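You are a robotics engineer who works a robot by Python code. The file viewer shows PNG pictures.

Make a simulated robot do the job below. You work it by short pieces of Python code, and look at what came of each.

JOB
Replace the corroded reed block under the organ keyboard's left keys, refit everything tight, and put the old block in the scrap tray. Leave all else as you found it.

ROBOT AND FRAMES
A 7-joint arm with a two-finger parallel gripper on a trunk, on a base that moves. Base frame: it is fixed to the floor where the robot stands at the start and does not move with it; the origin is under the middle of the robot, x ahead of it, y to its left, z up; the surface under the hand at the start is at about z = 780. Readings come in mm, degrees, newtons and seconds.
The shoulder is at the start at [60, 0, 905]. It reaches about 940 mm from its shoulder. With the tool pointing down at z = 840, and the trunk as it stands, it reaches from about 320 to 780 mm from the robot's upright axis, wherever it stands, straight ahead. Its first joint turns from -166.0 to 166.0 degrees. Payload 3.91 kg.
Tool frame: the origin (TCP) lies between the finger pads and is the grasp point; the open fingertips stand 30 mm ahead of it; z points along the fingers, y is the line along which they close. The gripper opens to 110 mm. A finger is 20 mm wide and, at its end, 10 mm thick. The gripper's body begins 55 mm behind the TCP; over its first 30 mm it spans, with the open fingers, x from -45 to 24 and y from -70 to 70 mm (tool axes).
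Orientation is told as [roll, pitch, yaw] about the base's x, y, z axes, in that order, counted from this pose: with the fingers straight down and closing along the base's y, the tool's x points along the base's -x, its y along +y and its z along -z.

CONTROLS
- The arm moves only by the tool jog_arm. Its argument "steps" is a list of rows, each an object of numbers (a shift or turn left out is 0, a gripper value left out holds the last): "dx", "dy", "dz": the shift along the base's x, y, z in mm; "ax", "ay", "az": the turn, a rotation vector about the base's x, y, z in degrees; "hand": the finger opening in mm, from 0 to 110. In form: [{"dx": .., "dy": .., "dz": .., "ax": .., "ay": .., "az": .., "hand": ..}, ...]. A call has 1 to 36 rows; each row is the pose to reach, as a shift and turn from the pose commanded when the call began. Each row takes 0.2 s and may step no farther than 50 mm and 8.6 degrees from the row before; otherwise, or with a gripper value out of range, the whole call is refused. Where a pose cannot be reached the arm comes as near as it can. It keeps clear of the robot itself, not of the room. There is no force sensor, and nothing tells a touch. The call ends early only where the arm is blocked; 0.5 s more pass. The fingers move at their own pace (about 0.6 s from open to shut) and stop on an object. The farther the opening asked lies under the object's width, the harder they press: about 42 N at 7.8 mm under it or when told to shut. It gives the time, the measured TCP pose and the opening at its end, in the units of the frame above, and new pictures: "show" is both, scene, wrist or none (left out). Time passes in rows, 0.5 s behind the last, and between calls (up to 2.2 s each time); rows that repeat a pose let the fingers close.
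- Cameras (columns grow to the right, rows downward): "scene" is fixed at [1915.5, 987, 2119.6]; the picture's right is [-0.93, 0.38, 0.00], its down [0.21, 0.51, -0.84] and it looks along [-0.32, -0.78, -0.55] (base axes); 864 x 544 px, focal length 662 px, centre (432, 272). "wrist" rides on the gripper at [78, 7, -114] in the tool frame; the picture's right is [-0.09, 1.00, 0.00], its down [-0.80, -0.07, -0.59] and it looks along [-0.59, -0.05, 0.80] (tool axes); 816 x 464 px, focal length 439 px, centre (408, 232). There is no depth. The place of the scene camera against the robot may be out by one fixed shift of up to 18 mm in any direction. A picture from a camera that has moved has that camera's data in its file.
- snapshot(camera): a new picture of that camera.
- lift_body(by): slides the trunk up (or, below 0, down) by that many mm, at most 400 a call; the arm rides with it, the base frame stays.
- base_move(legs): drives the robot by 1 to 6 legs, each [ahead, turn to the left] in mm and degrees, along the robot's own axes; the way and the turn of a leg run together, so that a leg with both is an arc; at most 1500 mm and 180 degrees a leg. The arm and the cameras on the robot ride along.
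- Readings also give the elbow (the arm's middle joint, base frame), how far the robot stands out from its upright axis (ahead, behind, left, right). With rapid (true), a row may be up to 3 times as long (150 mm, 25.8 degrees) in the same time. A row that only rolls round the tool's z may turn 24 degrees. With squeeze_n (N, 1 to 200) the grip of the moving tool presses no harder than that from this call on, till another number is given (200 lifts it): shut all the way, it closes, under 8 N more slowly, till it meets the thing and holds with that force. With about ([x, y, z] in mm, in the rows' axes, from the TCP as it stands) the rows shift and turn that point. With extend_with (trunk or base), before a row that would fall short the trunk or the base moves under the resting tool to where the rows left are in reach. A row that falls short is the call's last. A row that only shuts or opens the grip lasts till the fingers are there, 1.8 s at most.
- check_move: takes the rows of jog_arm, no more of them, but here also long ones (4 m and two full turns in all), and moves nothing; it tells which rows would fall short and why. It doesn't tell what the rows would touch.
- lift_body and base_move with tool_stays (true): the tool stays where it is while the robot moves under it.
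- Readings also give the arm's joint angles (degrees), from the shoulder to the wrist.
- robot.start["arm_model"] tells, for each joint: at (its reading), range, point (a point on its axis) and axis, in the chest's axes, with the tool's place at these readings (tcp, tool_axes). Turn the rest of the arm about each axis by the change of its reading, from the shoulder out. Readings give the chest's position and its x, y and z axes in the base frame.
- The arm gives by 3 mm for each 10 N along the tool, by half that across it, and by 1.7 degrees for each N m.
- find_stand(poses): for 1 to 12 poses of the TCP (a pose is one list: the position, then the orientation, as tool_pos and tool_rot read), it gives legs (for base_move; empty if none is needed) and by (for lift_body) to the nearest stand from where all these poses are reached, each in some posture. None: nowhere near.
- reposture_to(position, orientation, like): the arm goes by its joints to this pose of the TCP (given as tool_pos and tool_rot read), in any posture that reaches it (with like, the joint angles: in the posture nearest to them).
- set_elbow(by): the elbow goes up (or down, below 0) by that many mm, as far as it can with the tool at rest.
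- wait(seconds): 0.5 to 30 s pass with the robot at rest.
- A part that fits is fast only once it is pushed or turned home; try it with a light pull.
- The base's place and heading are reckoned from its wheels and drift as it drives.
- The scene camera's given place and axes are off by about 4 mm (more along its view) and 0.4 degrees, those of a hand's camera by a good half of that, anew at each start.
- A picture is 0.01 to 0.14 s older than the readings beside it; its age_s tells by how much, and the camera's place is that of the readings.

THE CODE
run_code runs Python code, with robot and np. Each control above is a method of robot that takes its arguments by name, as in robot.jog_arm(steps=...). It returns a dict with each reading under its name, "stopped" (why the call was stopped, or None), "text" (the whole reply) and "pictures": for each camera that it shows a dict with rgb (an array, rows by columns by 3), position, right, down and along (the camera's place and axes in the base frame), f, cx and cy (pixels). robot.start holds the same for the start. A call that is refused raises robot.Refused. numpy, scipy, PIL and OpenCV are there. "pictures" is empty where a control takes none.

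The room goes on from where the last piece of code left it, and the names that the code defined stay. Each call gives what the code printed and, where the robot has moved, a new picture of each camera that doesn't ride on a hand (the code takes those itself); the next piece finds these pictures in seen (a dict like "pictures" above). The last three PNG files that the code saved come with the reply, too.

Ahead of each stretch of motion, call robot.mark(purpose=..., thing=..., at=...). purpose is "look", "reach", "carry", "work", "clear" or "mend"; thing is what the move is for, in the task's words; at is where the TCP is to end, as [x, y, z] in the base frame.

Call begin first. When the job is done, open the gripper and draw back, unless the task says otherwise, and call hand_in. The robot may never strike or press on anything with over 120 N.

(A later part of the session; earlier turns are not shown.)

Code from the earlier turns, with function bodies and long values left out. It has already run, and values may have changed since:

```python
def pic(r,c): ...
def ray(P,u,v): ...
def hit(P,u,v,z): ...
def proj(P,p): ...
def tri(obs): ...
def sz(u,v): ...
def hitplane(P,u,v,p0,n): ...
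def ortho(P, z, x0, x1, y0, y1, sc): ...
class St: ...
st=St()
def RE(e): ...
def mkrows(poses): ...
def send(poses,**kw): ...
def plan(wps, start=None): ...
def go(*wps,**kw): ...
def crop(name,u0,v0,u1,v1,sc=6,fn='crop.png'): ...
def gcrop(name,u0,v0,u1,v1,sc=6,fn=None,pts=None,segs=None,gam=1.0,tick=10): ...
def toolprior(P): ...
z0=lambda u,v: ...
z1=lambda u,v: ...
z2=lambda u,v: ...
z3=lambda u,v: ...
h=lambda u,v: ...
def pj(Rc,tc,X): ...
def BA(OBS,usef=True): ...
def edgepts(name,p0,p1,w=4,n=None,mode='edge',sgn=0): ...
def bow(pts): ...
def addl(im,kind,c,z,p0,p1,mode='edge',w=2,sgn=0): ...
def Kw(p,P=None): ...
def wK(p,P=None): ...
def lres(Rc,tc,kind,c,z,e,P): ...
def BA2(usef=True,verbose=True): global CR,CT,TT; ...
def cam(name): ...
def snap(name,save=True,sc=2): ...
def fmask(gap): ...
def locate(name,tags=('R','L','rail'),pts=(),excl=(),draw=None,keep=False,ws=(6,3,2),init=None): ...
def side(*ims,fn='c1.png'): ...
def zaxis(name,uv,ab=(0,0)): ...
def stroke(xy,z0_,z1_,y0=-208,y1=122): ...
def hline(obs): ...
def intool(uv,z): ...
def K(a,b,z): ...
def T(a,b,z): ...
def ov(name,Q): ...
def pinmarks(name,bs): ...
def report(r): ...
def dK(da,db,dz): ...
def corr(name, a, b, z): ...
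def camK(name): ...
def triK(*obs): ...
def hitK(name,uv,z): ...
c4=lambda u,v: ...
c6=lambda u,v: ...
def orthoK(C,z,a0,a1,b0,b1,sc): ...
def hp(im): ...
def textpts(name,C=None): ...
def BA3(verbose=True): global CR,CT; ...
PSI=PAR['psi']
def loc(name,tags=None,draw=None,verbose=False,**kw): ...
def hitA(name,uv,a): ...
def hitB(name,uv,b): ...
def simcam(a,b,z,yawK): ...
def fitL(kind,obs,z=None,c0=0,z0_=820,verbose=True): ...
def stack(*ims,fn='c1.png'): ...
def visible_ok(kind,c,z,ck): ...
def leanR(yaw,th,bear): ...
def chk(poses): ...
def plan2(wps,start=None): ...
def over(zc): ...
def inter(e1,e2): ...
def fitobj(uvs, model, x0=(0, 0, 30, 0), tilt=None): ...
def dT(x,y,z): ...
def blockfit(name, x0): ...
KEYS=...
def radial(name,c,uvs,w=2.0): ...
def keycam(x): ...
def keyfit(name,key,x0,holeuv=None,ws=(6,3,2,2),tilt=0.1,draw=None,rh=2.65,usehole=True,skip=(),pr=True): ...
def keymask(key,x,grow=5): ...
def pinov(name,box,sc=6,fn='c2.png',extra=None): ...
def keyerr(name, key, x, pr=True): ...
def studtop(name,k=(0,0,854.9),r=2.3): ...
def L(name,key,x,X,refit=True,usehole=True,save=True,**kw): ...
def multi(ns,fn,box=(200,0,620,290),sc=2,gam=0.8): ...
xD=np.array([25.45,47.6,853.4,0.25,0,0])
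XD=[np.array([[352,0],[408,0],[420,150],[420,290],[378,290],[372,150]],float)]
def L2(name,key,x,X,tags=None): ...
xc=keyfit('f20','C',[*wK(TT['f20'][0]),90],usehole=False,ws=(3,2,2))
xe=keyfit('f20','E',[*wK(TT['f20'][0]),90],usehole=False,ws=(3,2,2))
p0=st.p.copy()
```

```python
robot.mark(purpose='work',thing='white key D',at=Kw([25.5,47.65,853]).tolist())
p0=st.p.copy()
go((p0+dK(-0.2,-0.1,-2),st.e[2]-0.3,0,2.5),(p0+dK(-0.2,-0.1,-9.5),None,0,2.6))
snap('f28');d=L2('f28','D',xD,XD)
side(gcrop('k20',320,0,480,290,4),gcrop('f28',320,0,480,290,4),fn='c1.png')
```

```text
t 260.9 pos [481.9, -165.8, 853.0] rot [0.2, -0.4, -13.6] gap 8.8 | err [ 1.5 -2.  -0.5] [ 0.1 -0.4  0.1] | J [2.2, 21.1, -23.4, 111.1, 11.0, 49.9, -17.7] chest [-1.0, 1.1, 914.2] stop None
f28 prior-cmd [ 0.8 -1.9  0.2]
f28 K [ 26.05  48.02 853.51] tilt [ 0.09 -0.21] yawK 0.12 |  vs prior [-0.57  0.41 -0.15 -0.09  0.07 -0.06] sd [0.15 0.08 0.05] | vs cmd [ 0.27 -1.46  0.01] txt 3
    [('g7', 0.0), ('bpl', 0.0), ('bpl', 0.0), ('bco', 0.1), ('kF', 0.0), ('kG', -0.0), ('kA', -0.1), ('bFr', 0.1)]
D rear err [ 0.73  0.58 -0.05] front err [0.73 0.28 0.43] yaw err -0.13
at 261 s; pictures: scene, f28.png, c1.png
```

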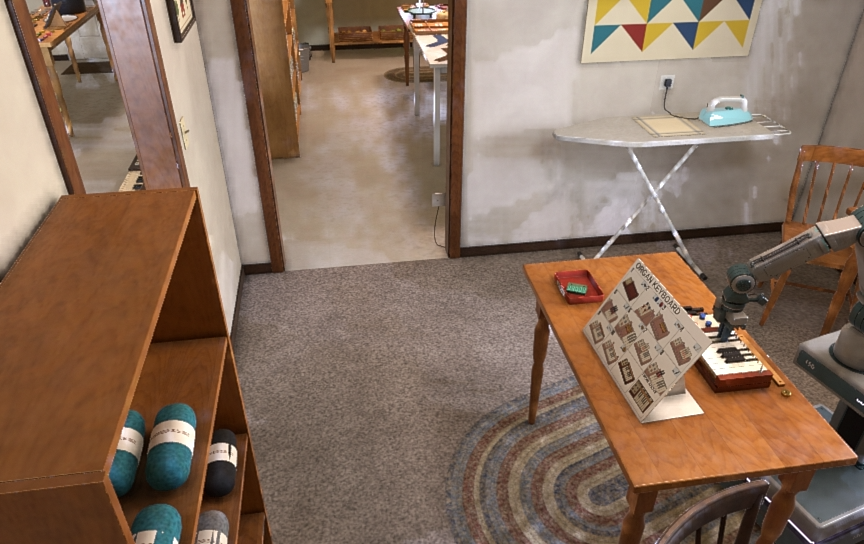

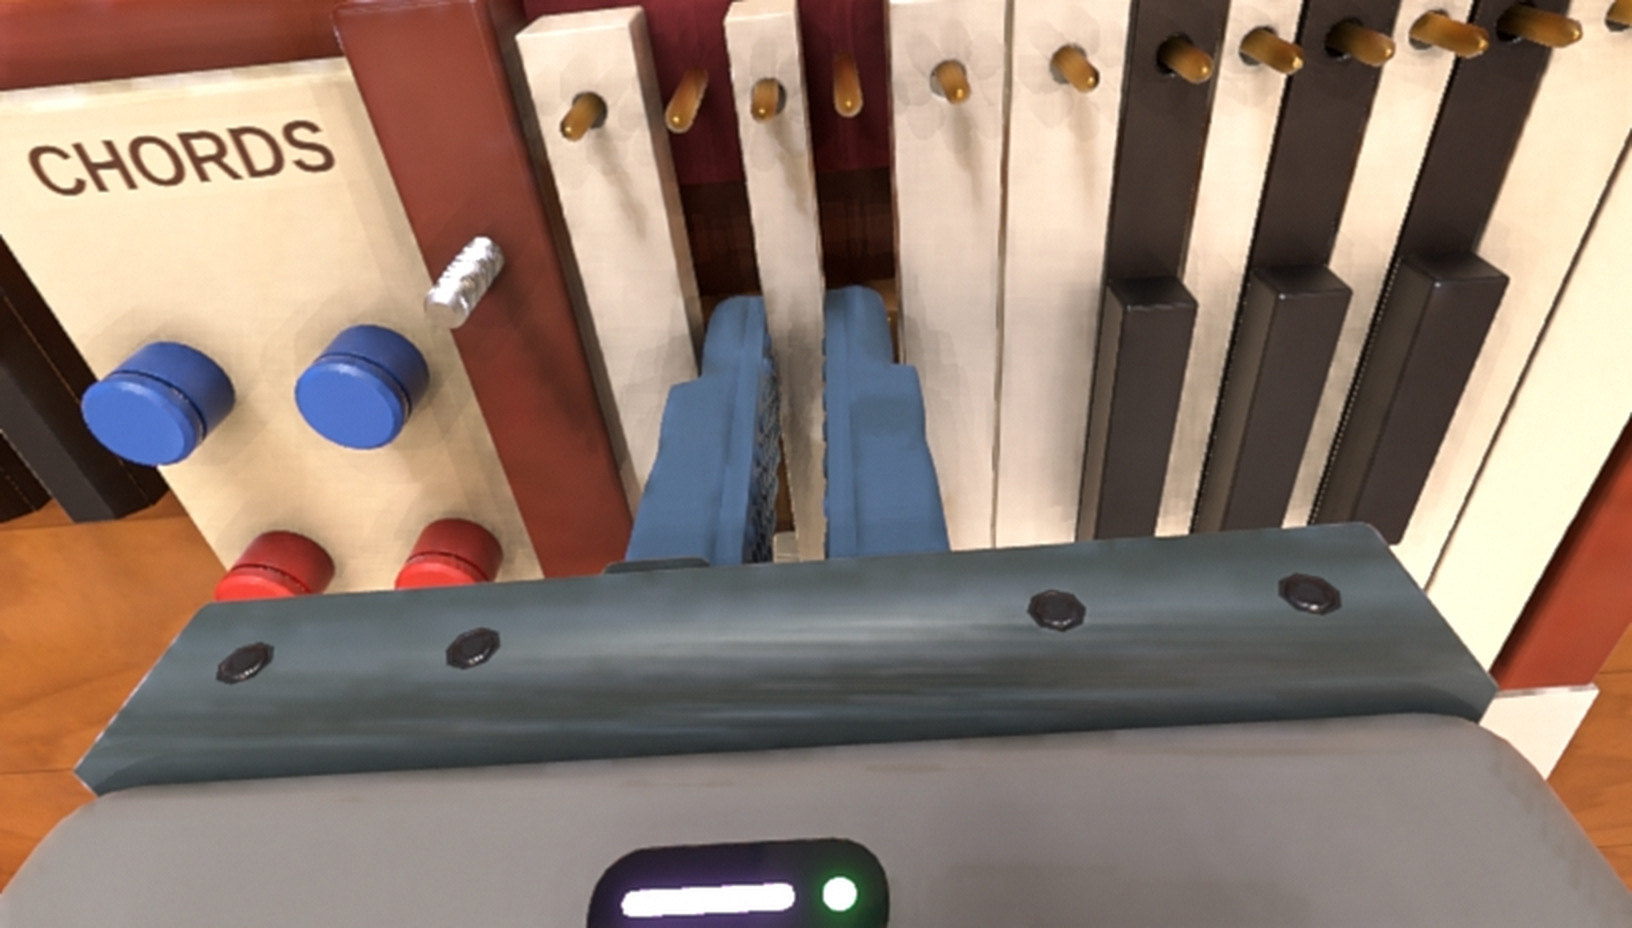

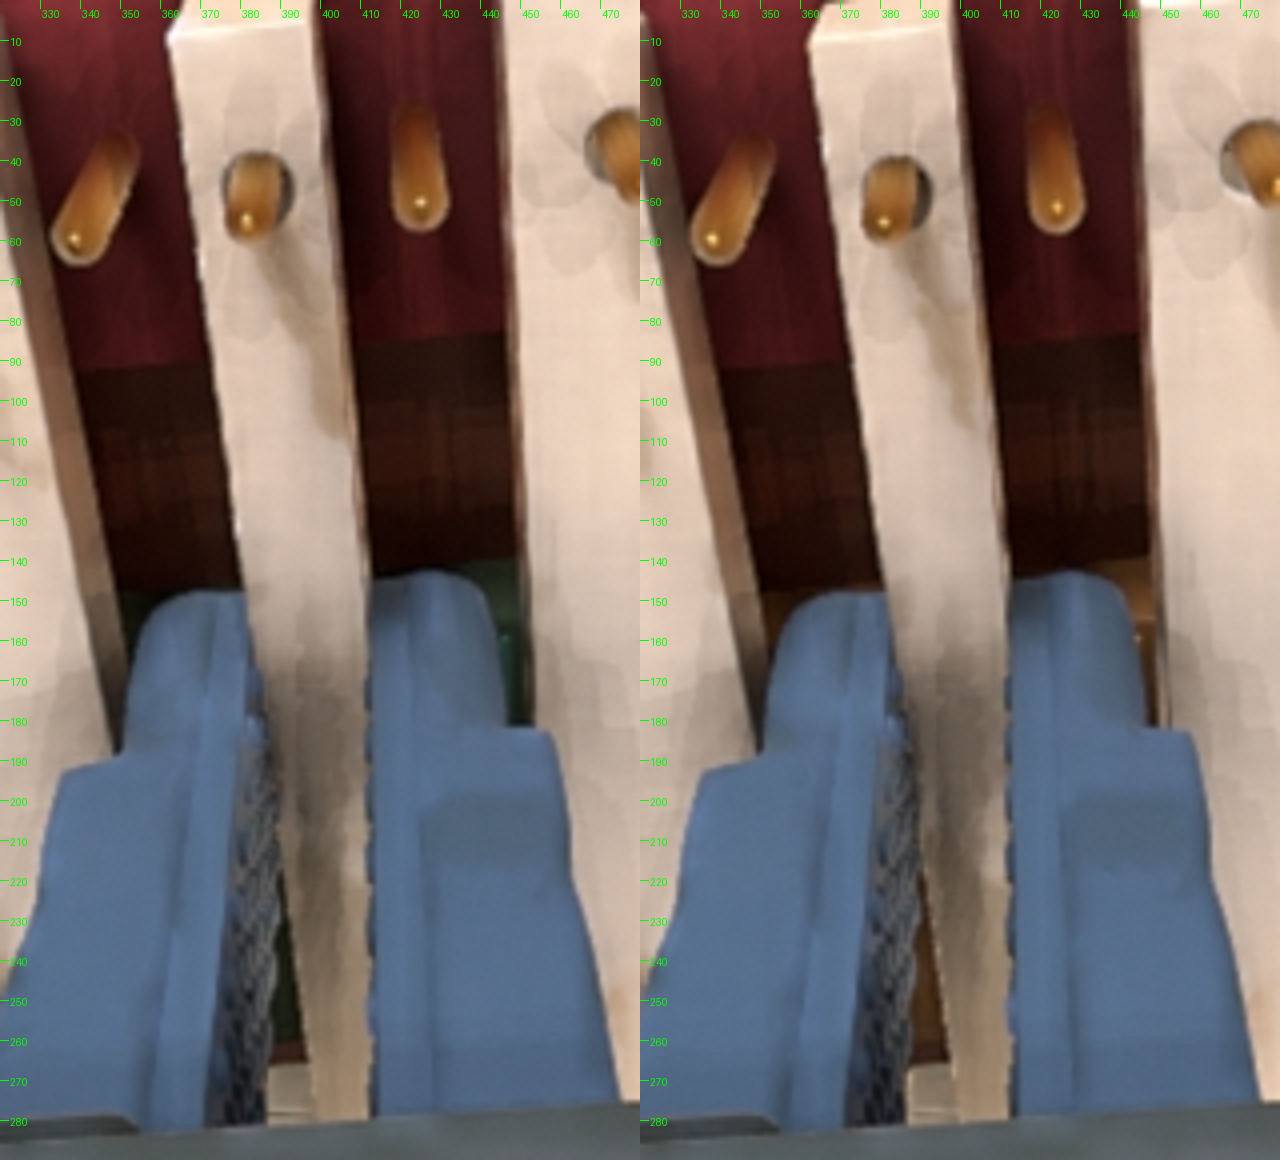

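```python
p0=st.p.copy()
go((p0+dK(-0.4,-0.6,1.6),None,0,3))
snap('f29',save=False);d=L2('f29','D',xD,XD)
if abs(d[0,1])<0.45 and d[:,2].max()<1.0:
    robot.mark(purpose='clear',thing='white key D',at=Kw([27,40,892]).tolist())
    p0=st.p.copy()
    go((None,None,13.5),(None,None,13.5),(p0+dK(0,0,14),None,13.5,7),(K(30,44,893),PSI,18,26))
    snap('f30');loc('f30',verbose=True)
```

```text
t 261.4 pos [481.2, -165.0, 852.8] rot [0.2, -0.3, -13.6] gap 8.8 | err [ 1.4 -0.7 -2.3] [ 0.1 -0.3  0.1] | J [2.2, 20.9, -23.5, 111.2, 10.9, 49.9, -17.7] chest [-0.6, 0.8, 914.0] stop None
f29 prior-cmd [ 0.9 -1.3 -2.4]
f29 K [ 25.85  47.39 853.57] tilt [ 0.06 -0.17] yawK 0.13 |  vs prior [-0.41 -0.26  0.86 -0.09  0.02 -0.01] sd [0.15 0.09 0.05] | vs cmd [ 0.46 -1.54 -1.53] txt 3
    [('g7', 0.0), ('bpl', 0.0), ('bpl', -0.0), ('bco', -0.0), ('kF', 0.0), ('kG', -0.1), ('kA', -0.1), ('bFr', 0.1)]
D rear err [ 0.51 -0.08  0.03] front err [ 0.51 -0.35  0.42] yaw err -0.12
t 263.0 pos [484.1, -170.9, 893.5] rot [0.1, -0.3, -13.7] gap 17.5 | err [ 1.3 -2.8 -1.8] [ 0.  -0.3  0.1] | J [1.8, 18.3, -24.2, 107.4, 9.0, 56.1, -16.3] chest [-0.6, 0.8, 914.1] stop None
f30 prior-cmd [ 1.3 -2.4 -2.2]
f30 K [ 29.44  43.62 893.55] tilt [ 0.08 -0.15] yawK 0.14 |  vs prior [-1.2   0.16  0.49  0.02  0.02  0.08] sd [0.13 0.1  0.06] | vs cmd [ 0.07 -2.24 -1.75] txt 3
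    [('g7', -0.1), ('g4', -0.6), ('g5', 0.0), ('g6', -0.1), ('bpl', -0.0), ('bpl', 0.0), ('apf', -0.0), ('bco', 0.1), ('akf', -0.1), ('akf', -0.0), ('akf', -0.1), ('kF', 0.1), ('kG', 0.1), ('kA', 0.1), ('bFr', -0.4), ('afb', 0.6)]
at 263 s; pictures: scene, f30.png
```

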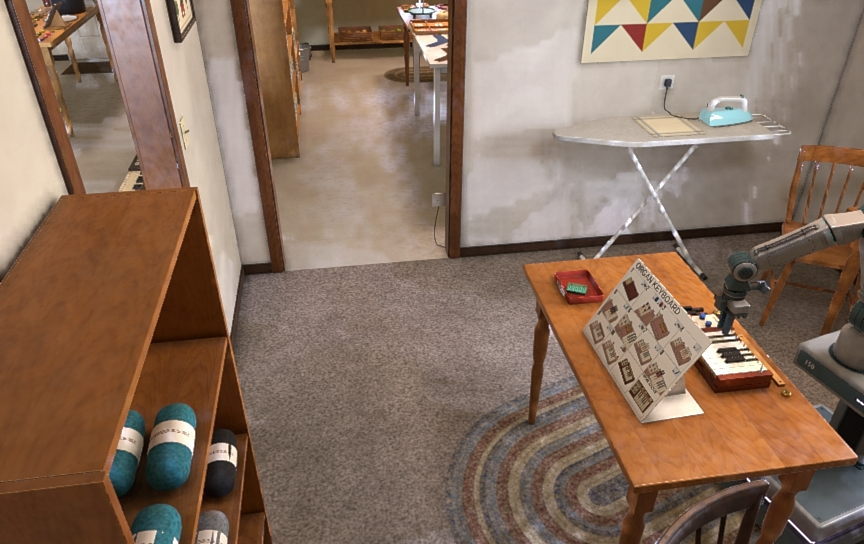

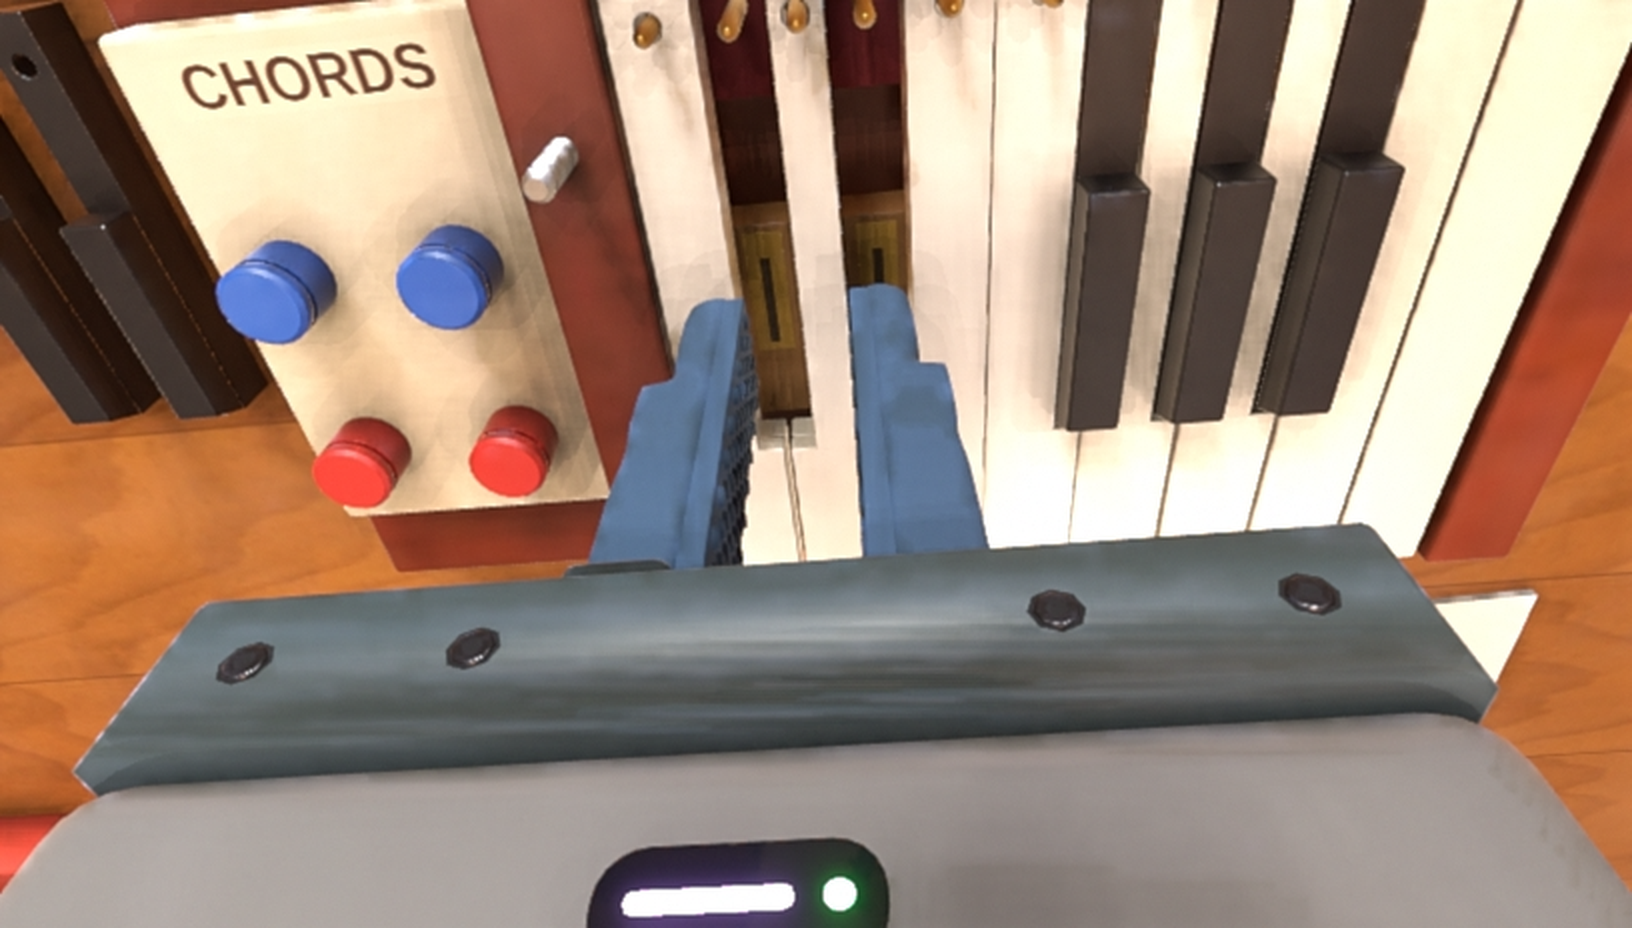

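```python
def bedge(name,b,z,a0,a1,w=2.5,sgn=0):
    p,R=TT[name];Rc,tc=R@CR,p+R@CT;uv=pj(Rc,tc,Kw([[a0,b,z],[a1,b,z]]))
    e=edgepts(name,uv[0],uv[1],w=w,sgn=sgn);Q=np.array([hitK(name,q,z) for q in e]);c=np.polyfit(Q[:,0],Q[:,1],1)
    return np.polyval(c,[a0,a1]).round(2),np.std(Q[:,1]-np.polyval(c,Q[:,0])).round(2)
for nm,b,z,a0,a1 in[('C left',12.86,832.3,-12,60),('C right bottom',28.95,818.3,-12,30),('D left',42.65,832.3,-12,70),('D right',52.65,832.3,-12,30),('E left',66.3,832.3,-12,30),('E left bot',66.3,818.3,-12,30)]:
    print(nm,b,bedge('f30',b,z,a0,a1))
for n,b in(('k15',-130.5),('k8',-161.4)):
    print(n,wK(TT[n][0]))
side(gcrop('k6',340,0,460,290,4,gam=0.6),gcrop('k13',340,0,460,290,4,gam=0.6),gcrop('k15',340,0,460,290,4,gam=0.6),fn='c1.png')
gcrop('f30',320,0,500,290,4,'c2.png')
```

```text
C left 12.86 (array([12.04, 12.23]), np.float64(0.28))
C right bottom 28.95 (array([28.3 , 28.29]), np.float64(0.04))
D left 42.65 (array([42.06, 42.44]), np.float64(0.06))
D right 52.65 (array([52.33, 52.44]), np.float64(0.06))
E left 66.3 (array([66.86, 67.03]), np.float64(0.07))
E left bot 66.3 (array([67.01, 67.1 ]), np.float64(0.27))
k15 [  25.13746467 -130.46700944  826.32402608]
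k8 [  24.77566121 -161.43456203  827.32882532]
at 263 s; pictures: c1.png, c2.png
```

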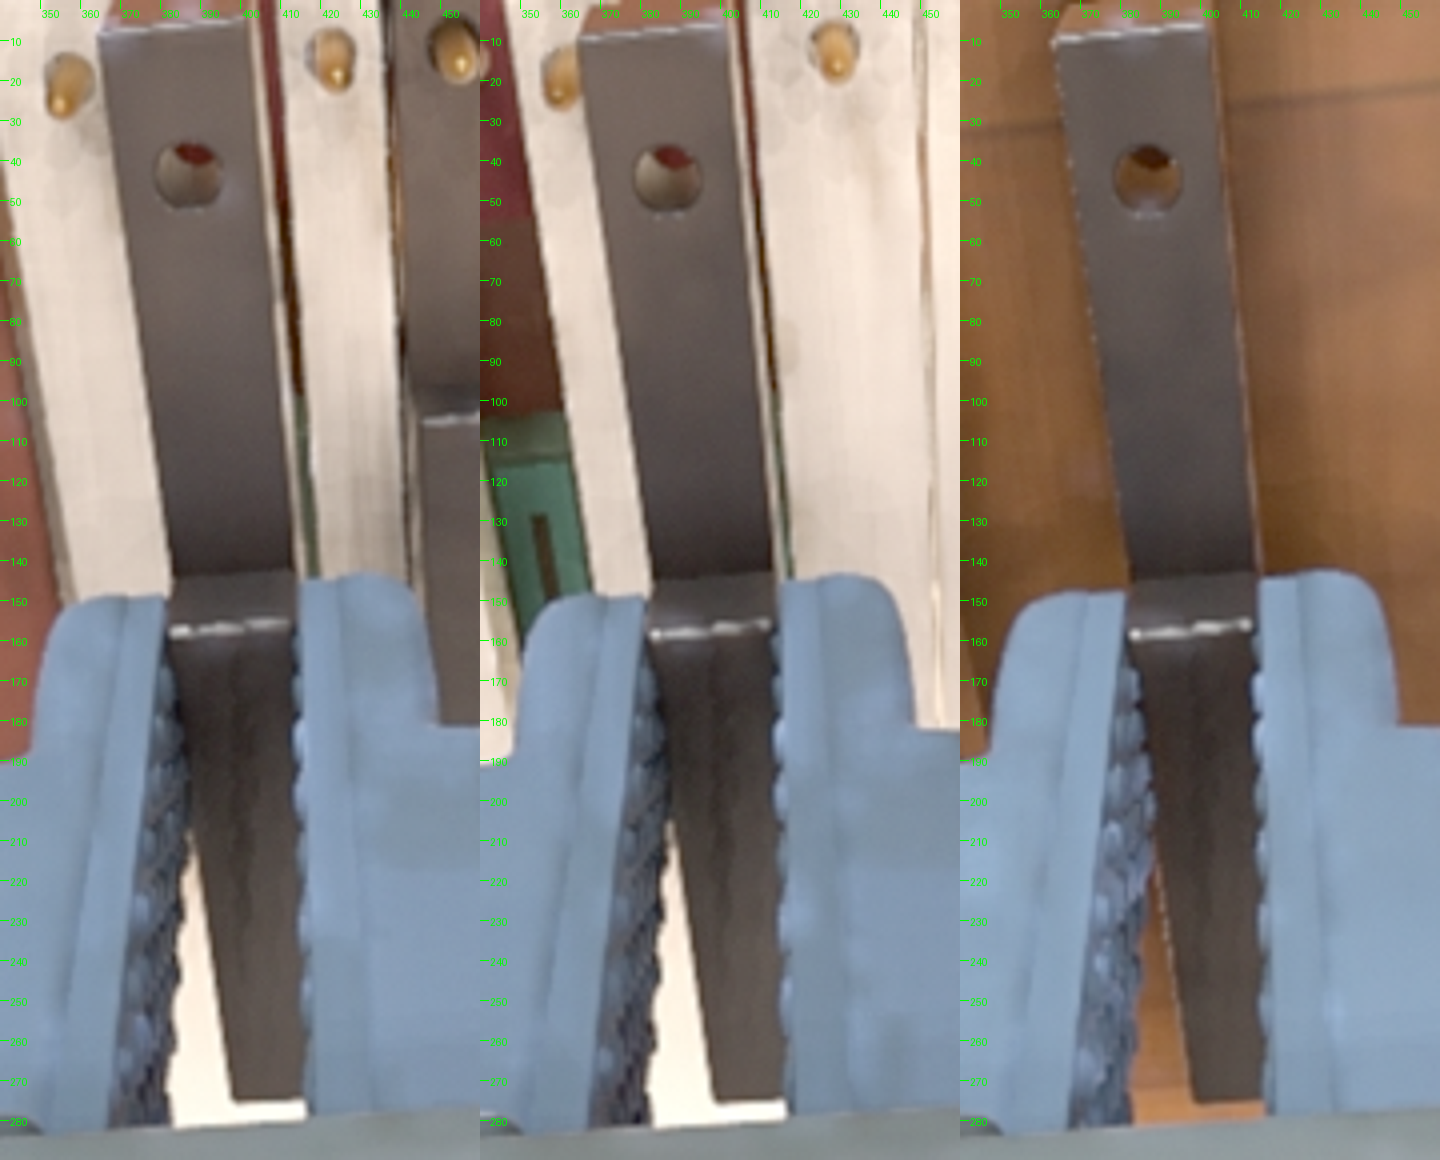

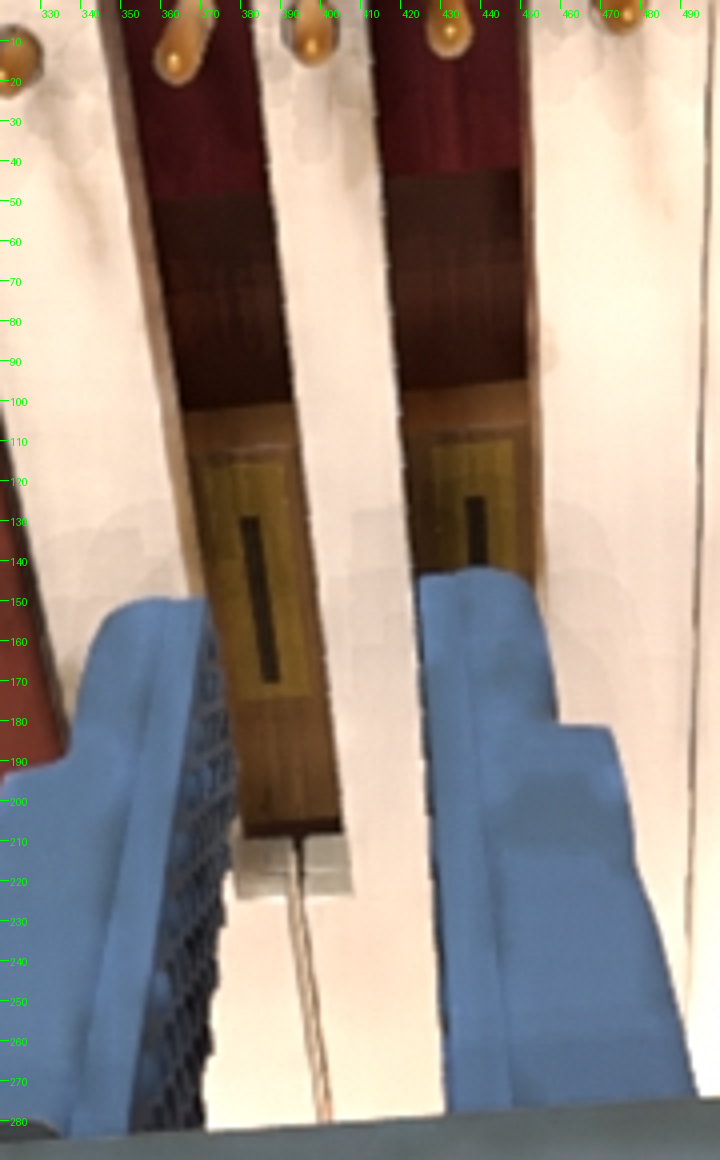

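```python
def bkey(b,hw=5.65):
    return dict(z=832.3,ztop=842.8,a1=74,hole=(-20,b),segs=[((-29,b-hw),(10,b-hw)),((-29,b+hw),(10,b+hw)),((25,b-5.5,842.75),(67,b-5.5,842.75)),((25,b+5.5,842.75),(67,b+5.5,842.75)),((69.6,b-4,842.75),(69.6,b+4,842.75))])
KEYS['D#']=bkey(59.45);KEYS['C#']=bkey(35.85)
keyfit('k13','D#',[24.1,59.5,865.5,0],ws=(2,1.5));keyfit('k15','D#',[24.1,59.5,865.5,0],ws=(2,1.5));keyfit('k6','C#',[23.6,35.8,865.4,0],ws=(2,1.5))
robot.mark(purpose='reach',thing='black key D#',at=Kw([25.1,-130.5,826.3]).tolist())
go((K(26,-100,890),PSI,20,48),(K(25.1,-127,868),None,20,20),(K(25.1,-130,850),None,20,18),(K(25.1,-130,842),None,20,4))
snap('f31');p=loc('f31',verbose=True)
x=keyfit('f31','D#',[p[0]-1,p[1]+190,p[2]+39.3,0],ws=(4,2,1.5),draw='c1.png')
```

```text
k13 D# equiv [ 24.23  59.13 861.94  -0.05   0.    -0.  ] [(0, 0.1), (1, 0.0), (2, -0.0), ('r', 2.58, 0.18)]
k15 D# equiv [ 24.67  58.9  859.67  -0.26  -0.    -0.  ] [(0, 0.0), (1, -0.1), (2, 0.0), ('r', 2.66, 0.2)]
k6 C# equiv [ 24.68  35.47 861.07   0.13  -0.    -0.  ] [(0, 0.0), (1, -0.0), (2, 0.0), ('r', 2.47, 0.18)]
t 265.4 pos [437.7, -338.3, 842.0] rot [-0.1, -0.1, -13.6] gap 19.8 | err [ 1.1 -2.4 -2.3] [-0.1 -0.1  0.2] | J [21.3, 29.4, -27.2, 100.9, 16.2, 53.5, -41.6] chest [0.7, 0.8, 911.3] stop None
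f31 prior-cmd [ 0.3 -2.2 -2.5]
f31 K [  23.94 -129.14  842.41] tilt [-0.1  -0.09] yawK 0.16 |  vs prior [-0.53  1.3   0.64  0.02  0.    0.  ] sd [0.4  0.32 0.8 ] | vs cmd [-0.22 -0.89 -1.89] txt 3
    []
f31 D# equiv [ 22.24  60.45 882.3   -0.34   0.    -0.03] [(0, 0.5), (1, -0.7), (2, 0.6), (3, -0.4), (4, -0.1), ('r', 2.63, 0.22)]
at 265 s; pictures: scene, f31.png, c1.png
```

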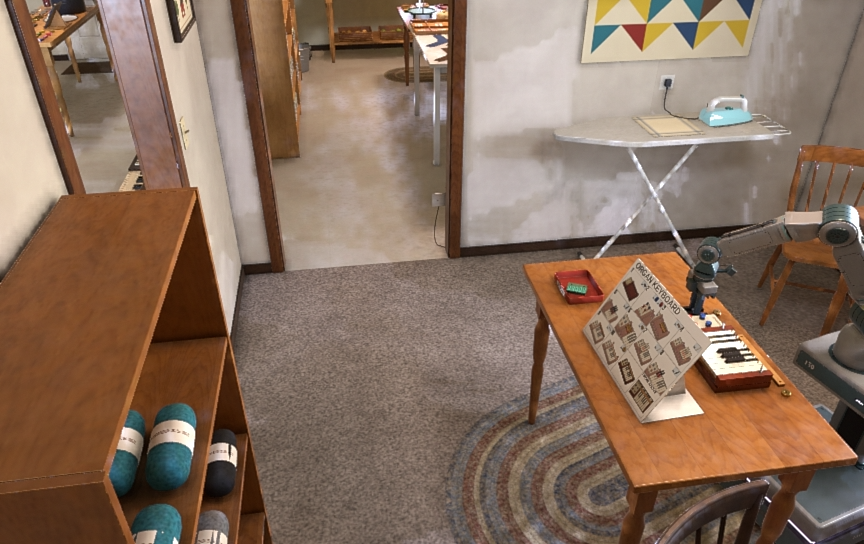

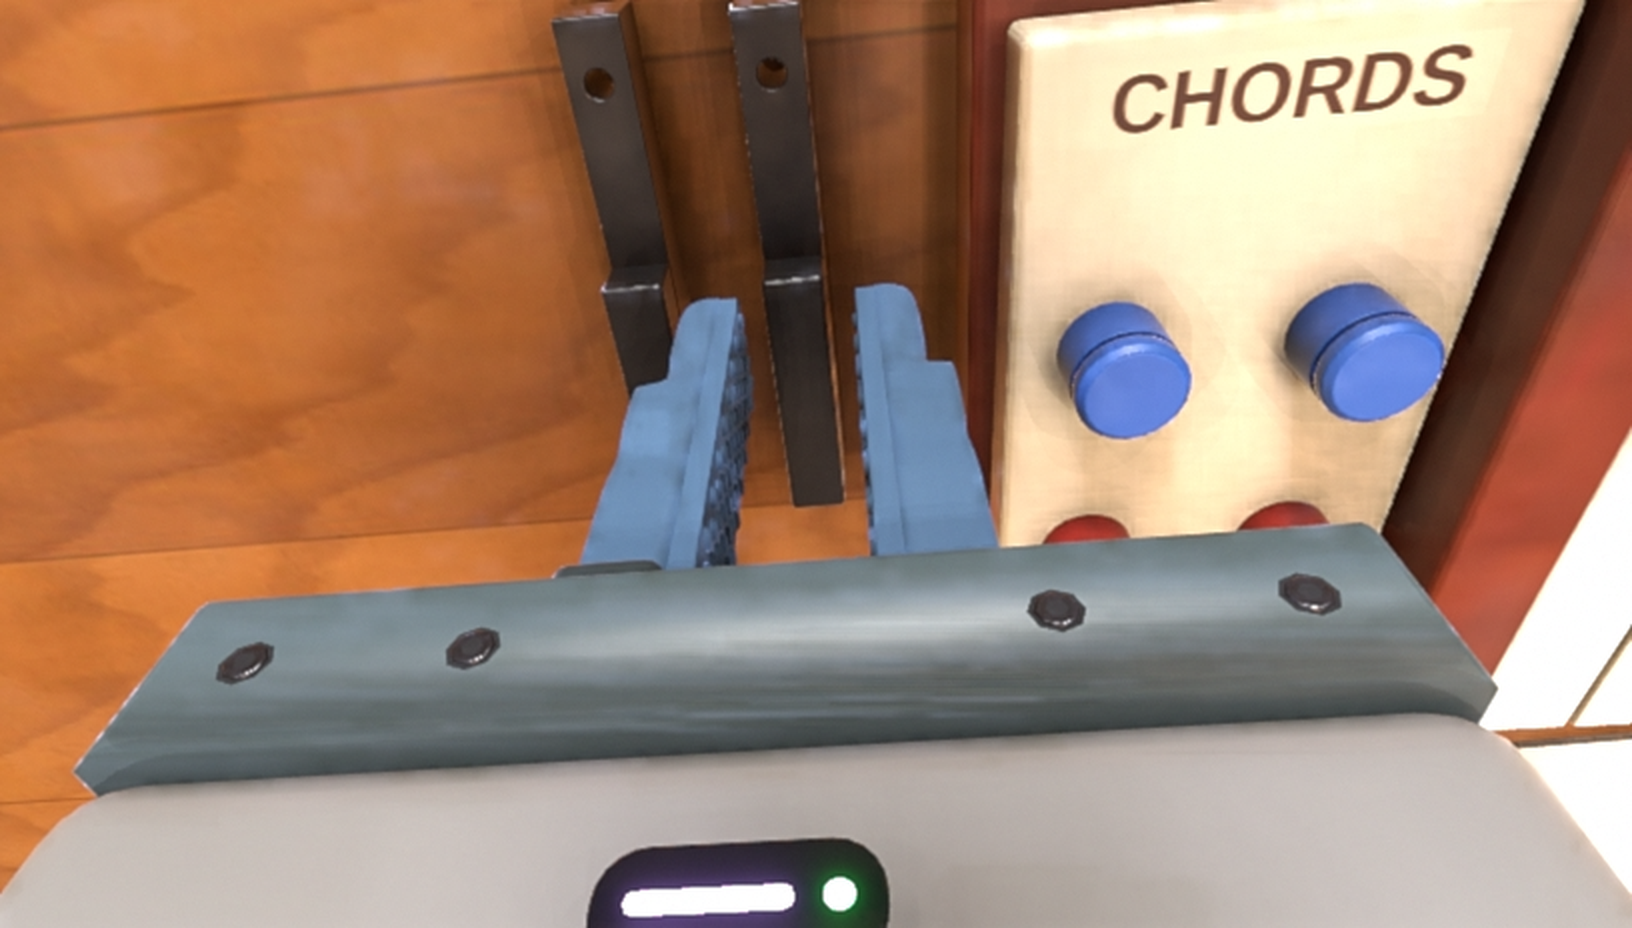

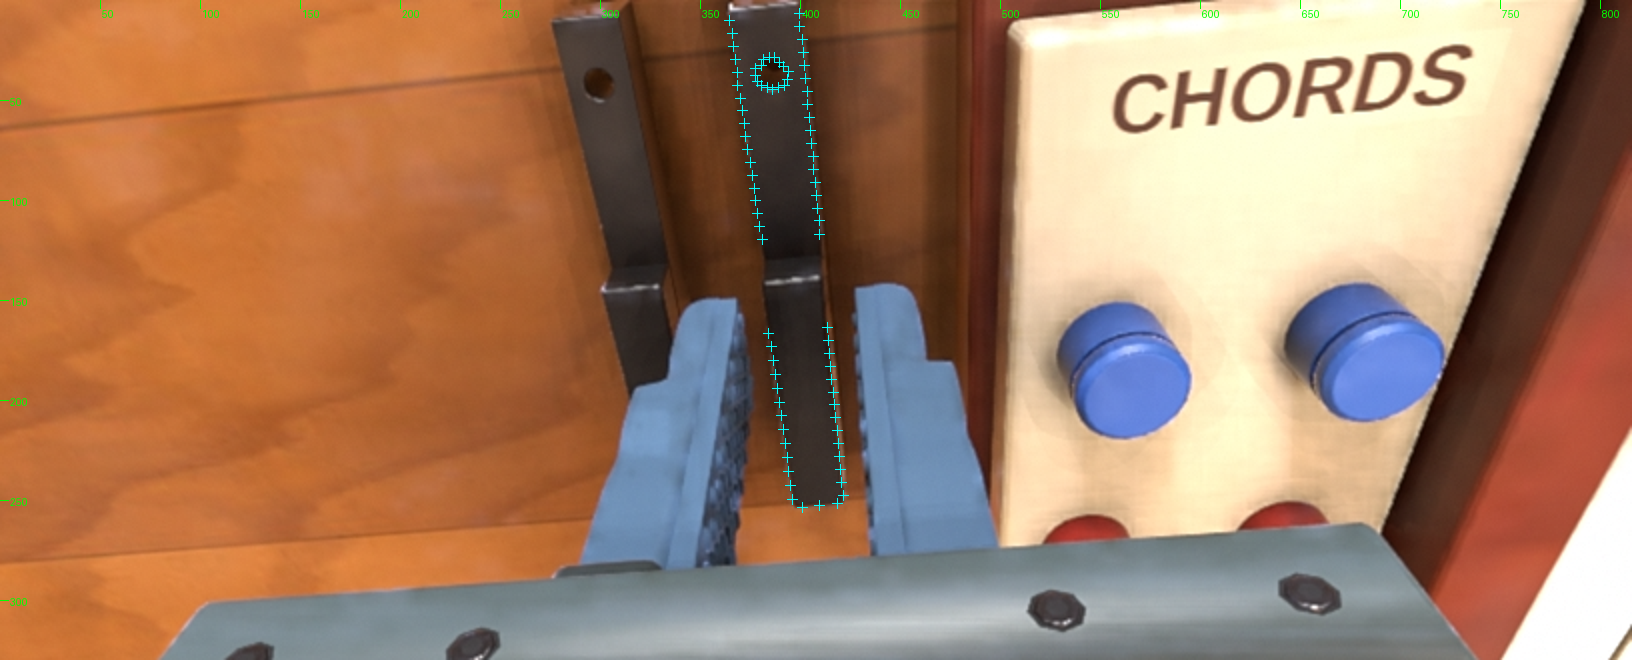

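```python
def bkey(b,hw=5.86):
    return dict(z=832.3,ztop=842.8,a1=74,hole=(-20,b),segs=[((-29,b-hw),(10,b-hw)),((-29,b+hw),(10,b+hw)),((25,b-5.75,842.75),(67,b-5.75,842.75)),((25,b+5.75,842.75),(67,b+5.75,842.75)),((69.6,b-4,842.75),(69.6,b+4,842.75))])
KEYS['D#']=bkey(59.45);KEYS['C#']=bkey(35.85)
keyfit('k13','D#',[24.1,59.5,865.5,0],ws=(2,1.5));keyfit('k6','C#',[23.6,35.8,865.4,0],ws=(2,1.5))
x=keyfit('f31','D#',x[:4],ws=(2,1.5))
go((st.p+dK(1.2,-0.9,865.5-882),None,18,4.2))
snap('f32');p=loc('f32',verbose=True)
x=keyfit('f32','D#',[23.8,59.5,865.5,0],ws=(4,2,1.5))
```

```text
k13 D# equiv [ 23.04  59.47 867.05  -0.06   0.    -0.  ] [(0, 0.0), (1, 0.1), (2, -0.0), ('r', 2.67, 0.18)]
k6 C# equiv [ 23.53  35.79 866.16   0.12  -0.    -0.  ] [(0, -0.0), (1, 0.0), (2, 0.0), ('r', 2.55, 0.2)]
f31 D# equiv [ 22.18  60.48 882.54  -0.25   0.    -0.  ] [(0, 0.1), (1, -1.7), (2, -0.1), (3, 0.1), (4, 0.0), ('r', 2.66, 0.2)]
t 266.4 pos [438.7, -338.1, 826.1] rot [-0.1, -0.2, -13.7] gap 17.7 | err [ 1.2 -1.  -1.7] [-0.1 -0.2  0.1] | J [21.8, 30.9, -26.5, 101.4, 17.1, 51.5, -42.2] chest [0.8, 0.8, 911.3] stop None
f32 prior-cmd [ 0.7 -1.2 -1.7]
f32 K [  25.48 -129.72  826.32] tilt [-0.04 -0.15] yawK 0.1 |  vs prior [-0.52  0.56  0.21  0.01  0.    0.01] sd [0.38 0.31 0.69] | vs cmd [ 0.18 -0.66 -1.48] txt 3
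    []
f32 D# equiv [ 25.39  59.04 858.69  -0.44   0.    -0.  ] [(0, 0.2), (1, 0.0), (2, -0.0), ('r', 2.47, 0.18)]
at 266 s; pictures: scene, f32.png
```

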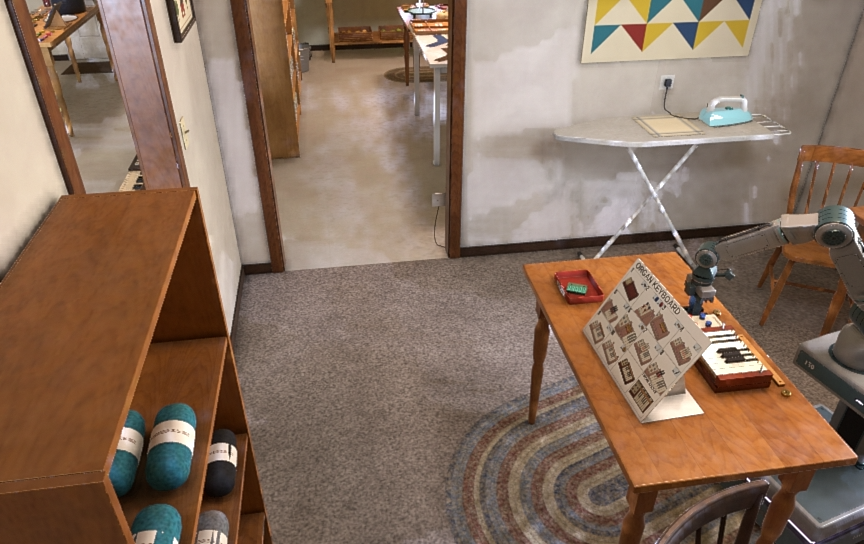

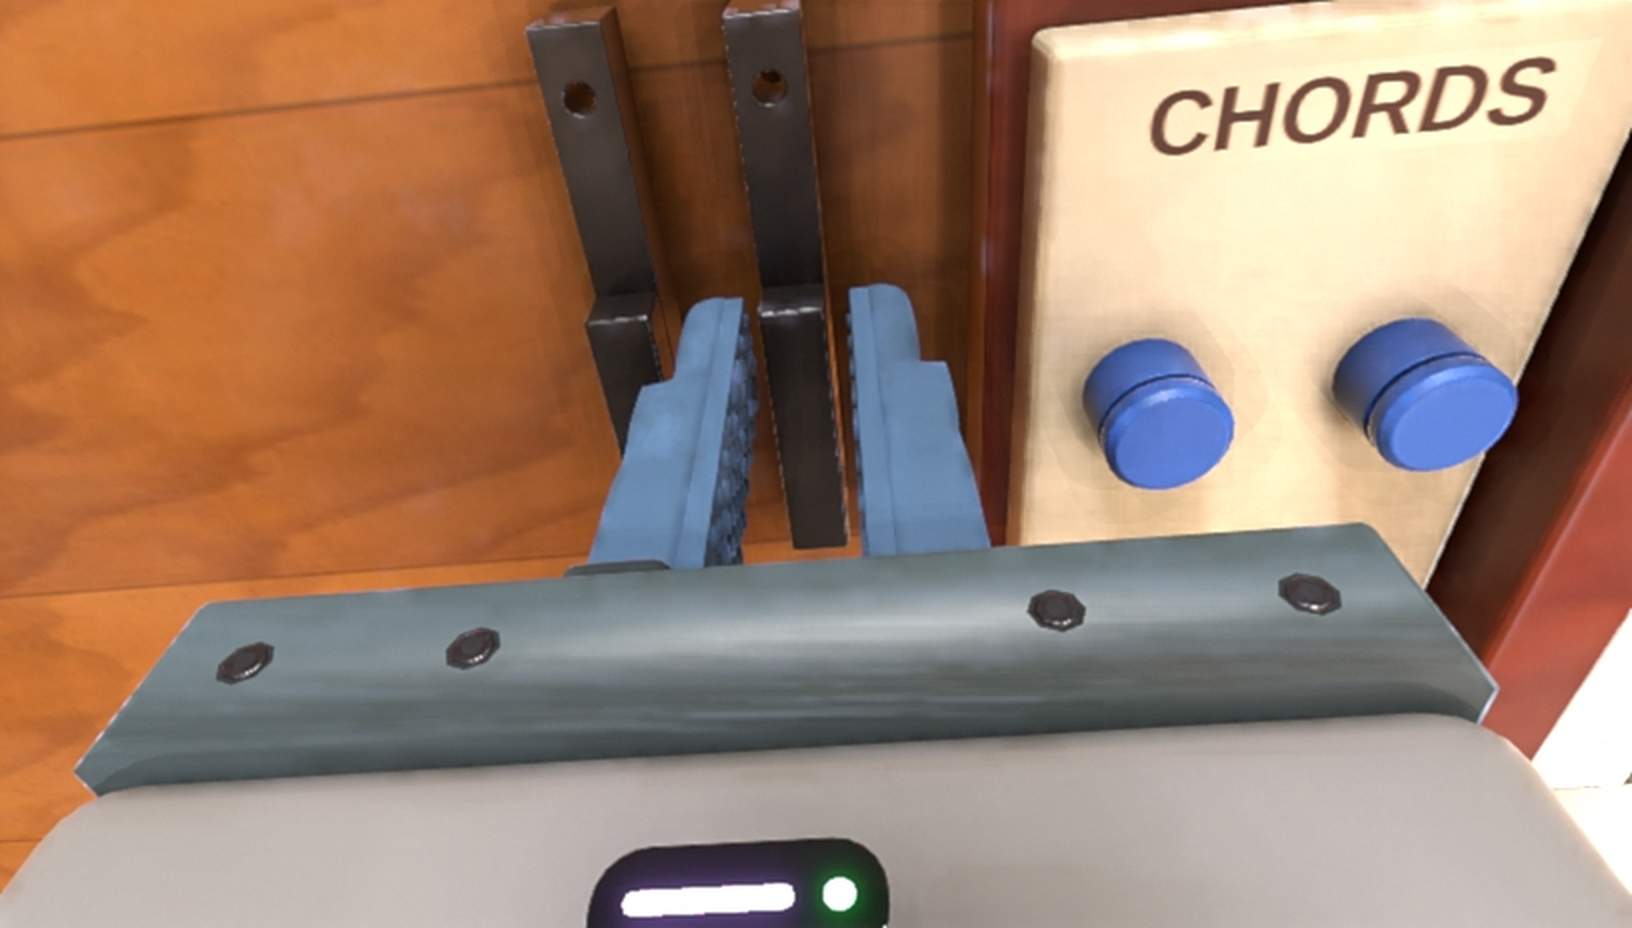

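```python
go((None,None,0))
snap('f33',save=False)
robot.mark(purpose='carry',thing='black key D#',at=Kw([23.8,59.5,865.5]).tolist())
if 9.8<st.last['finger_gap']<11.5:
    go((st.p+[0,0,8],None,0,8),(K(25,-129,875),None,0,30),(K(24.5,-95,908),None,0,30),(K(24,35,910),None,0,44),(K(24,58,905),None,0,14),(K(24.2,59.5,897),None,0,2.7))
    snap('f34')
    side(gcrop('k13',340,0,460,290,4,gam=0.6),gcrop('f33',340,0,460,290,4,gam=0.6),gcrop('f34',340,0,460,290,4,gam=0.6),fn='c1.png')
    x=keyfit('f34','D#',[23.8,59.5,865.5,0],ws=(2,1.5))
```

```text
t 267.0 pos [437.8, -338.2, 827.1] rot [-0.1, -0.2, -13.7] gap 10.8 | err [ 0.3 -1.1 -0.7] [-0.1 -0.2  0.1] | J [21.8, 30.9, -26.5, 101.3, 17.1, 51.5, -42.1] chest [0.7, 0.8, 911.3] stop None
f33 prior-cmd [ 0.7 -1.8 -1.2]
t 270.1 pos [482.6, -153.1, 896.5] rot [-0.1, -0.2, -13.7] gap 10.8 | err [ 1.7 -1.5 -2.8] [-0.1 -0.2  0.1] | J [-0.2, 16.7, -23.8, 108.7, 8.0, 56.1, -13.5] chest [0.7, 0.9, 911.2] stop None
f34 prior-cmd [ 1.2 -1.  -2.5]
f34 D# equiv [ 25.52  58.61 859.78  -0.25  -0.    -0.  ] [(0, -0.1), (1, -0.1), (2, 0.0), ('r', 2.56, 0.17)]
at 270 s; pictures: scene, f34.png, c1.png
```

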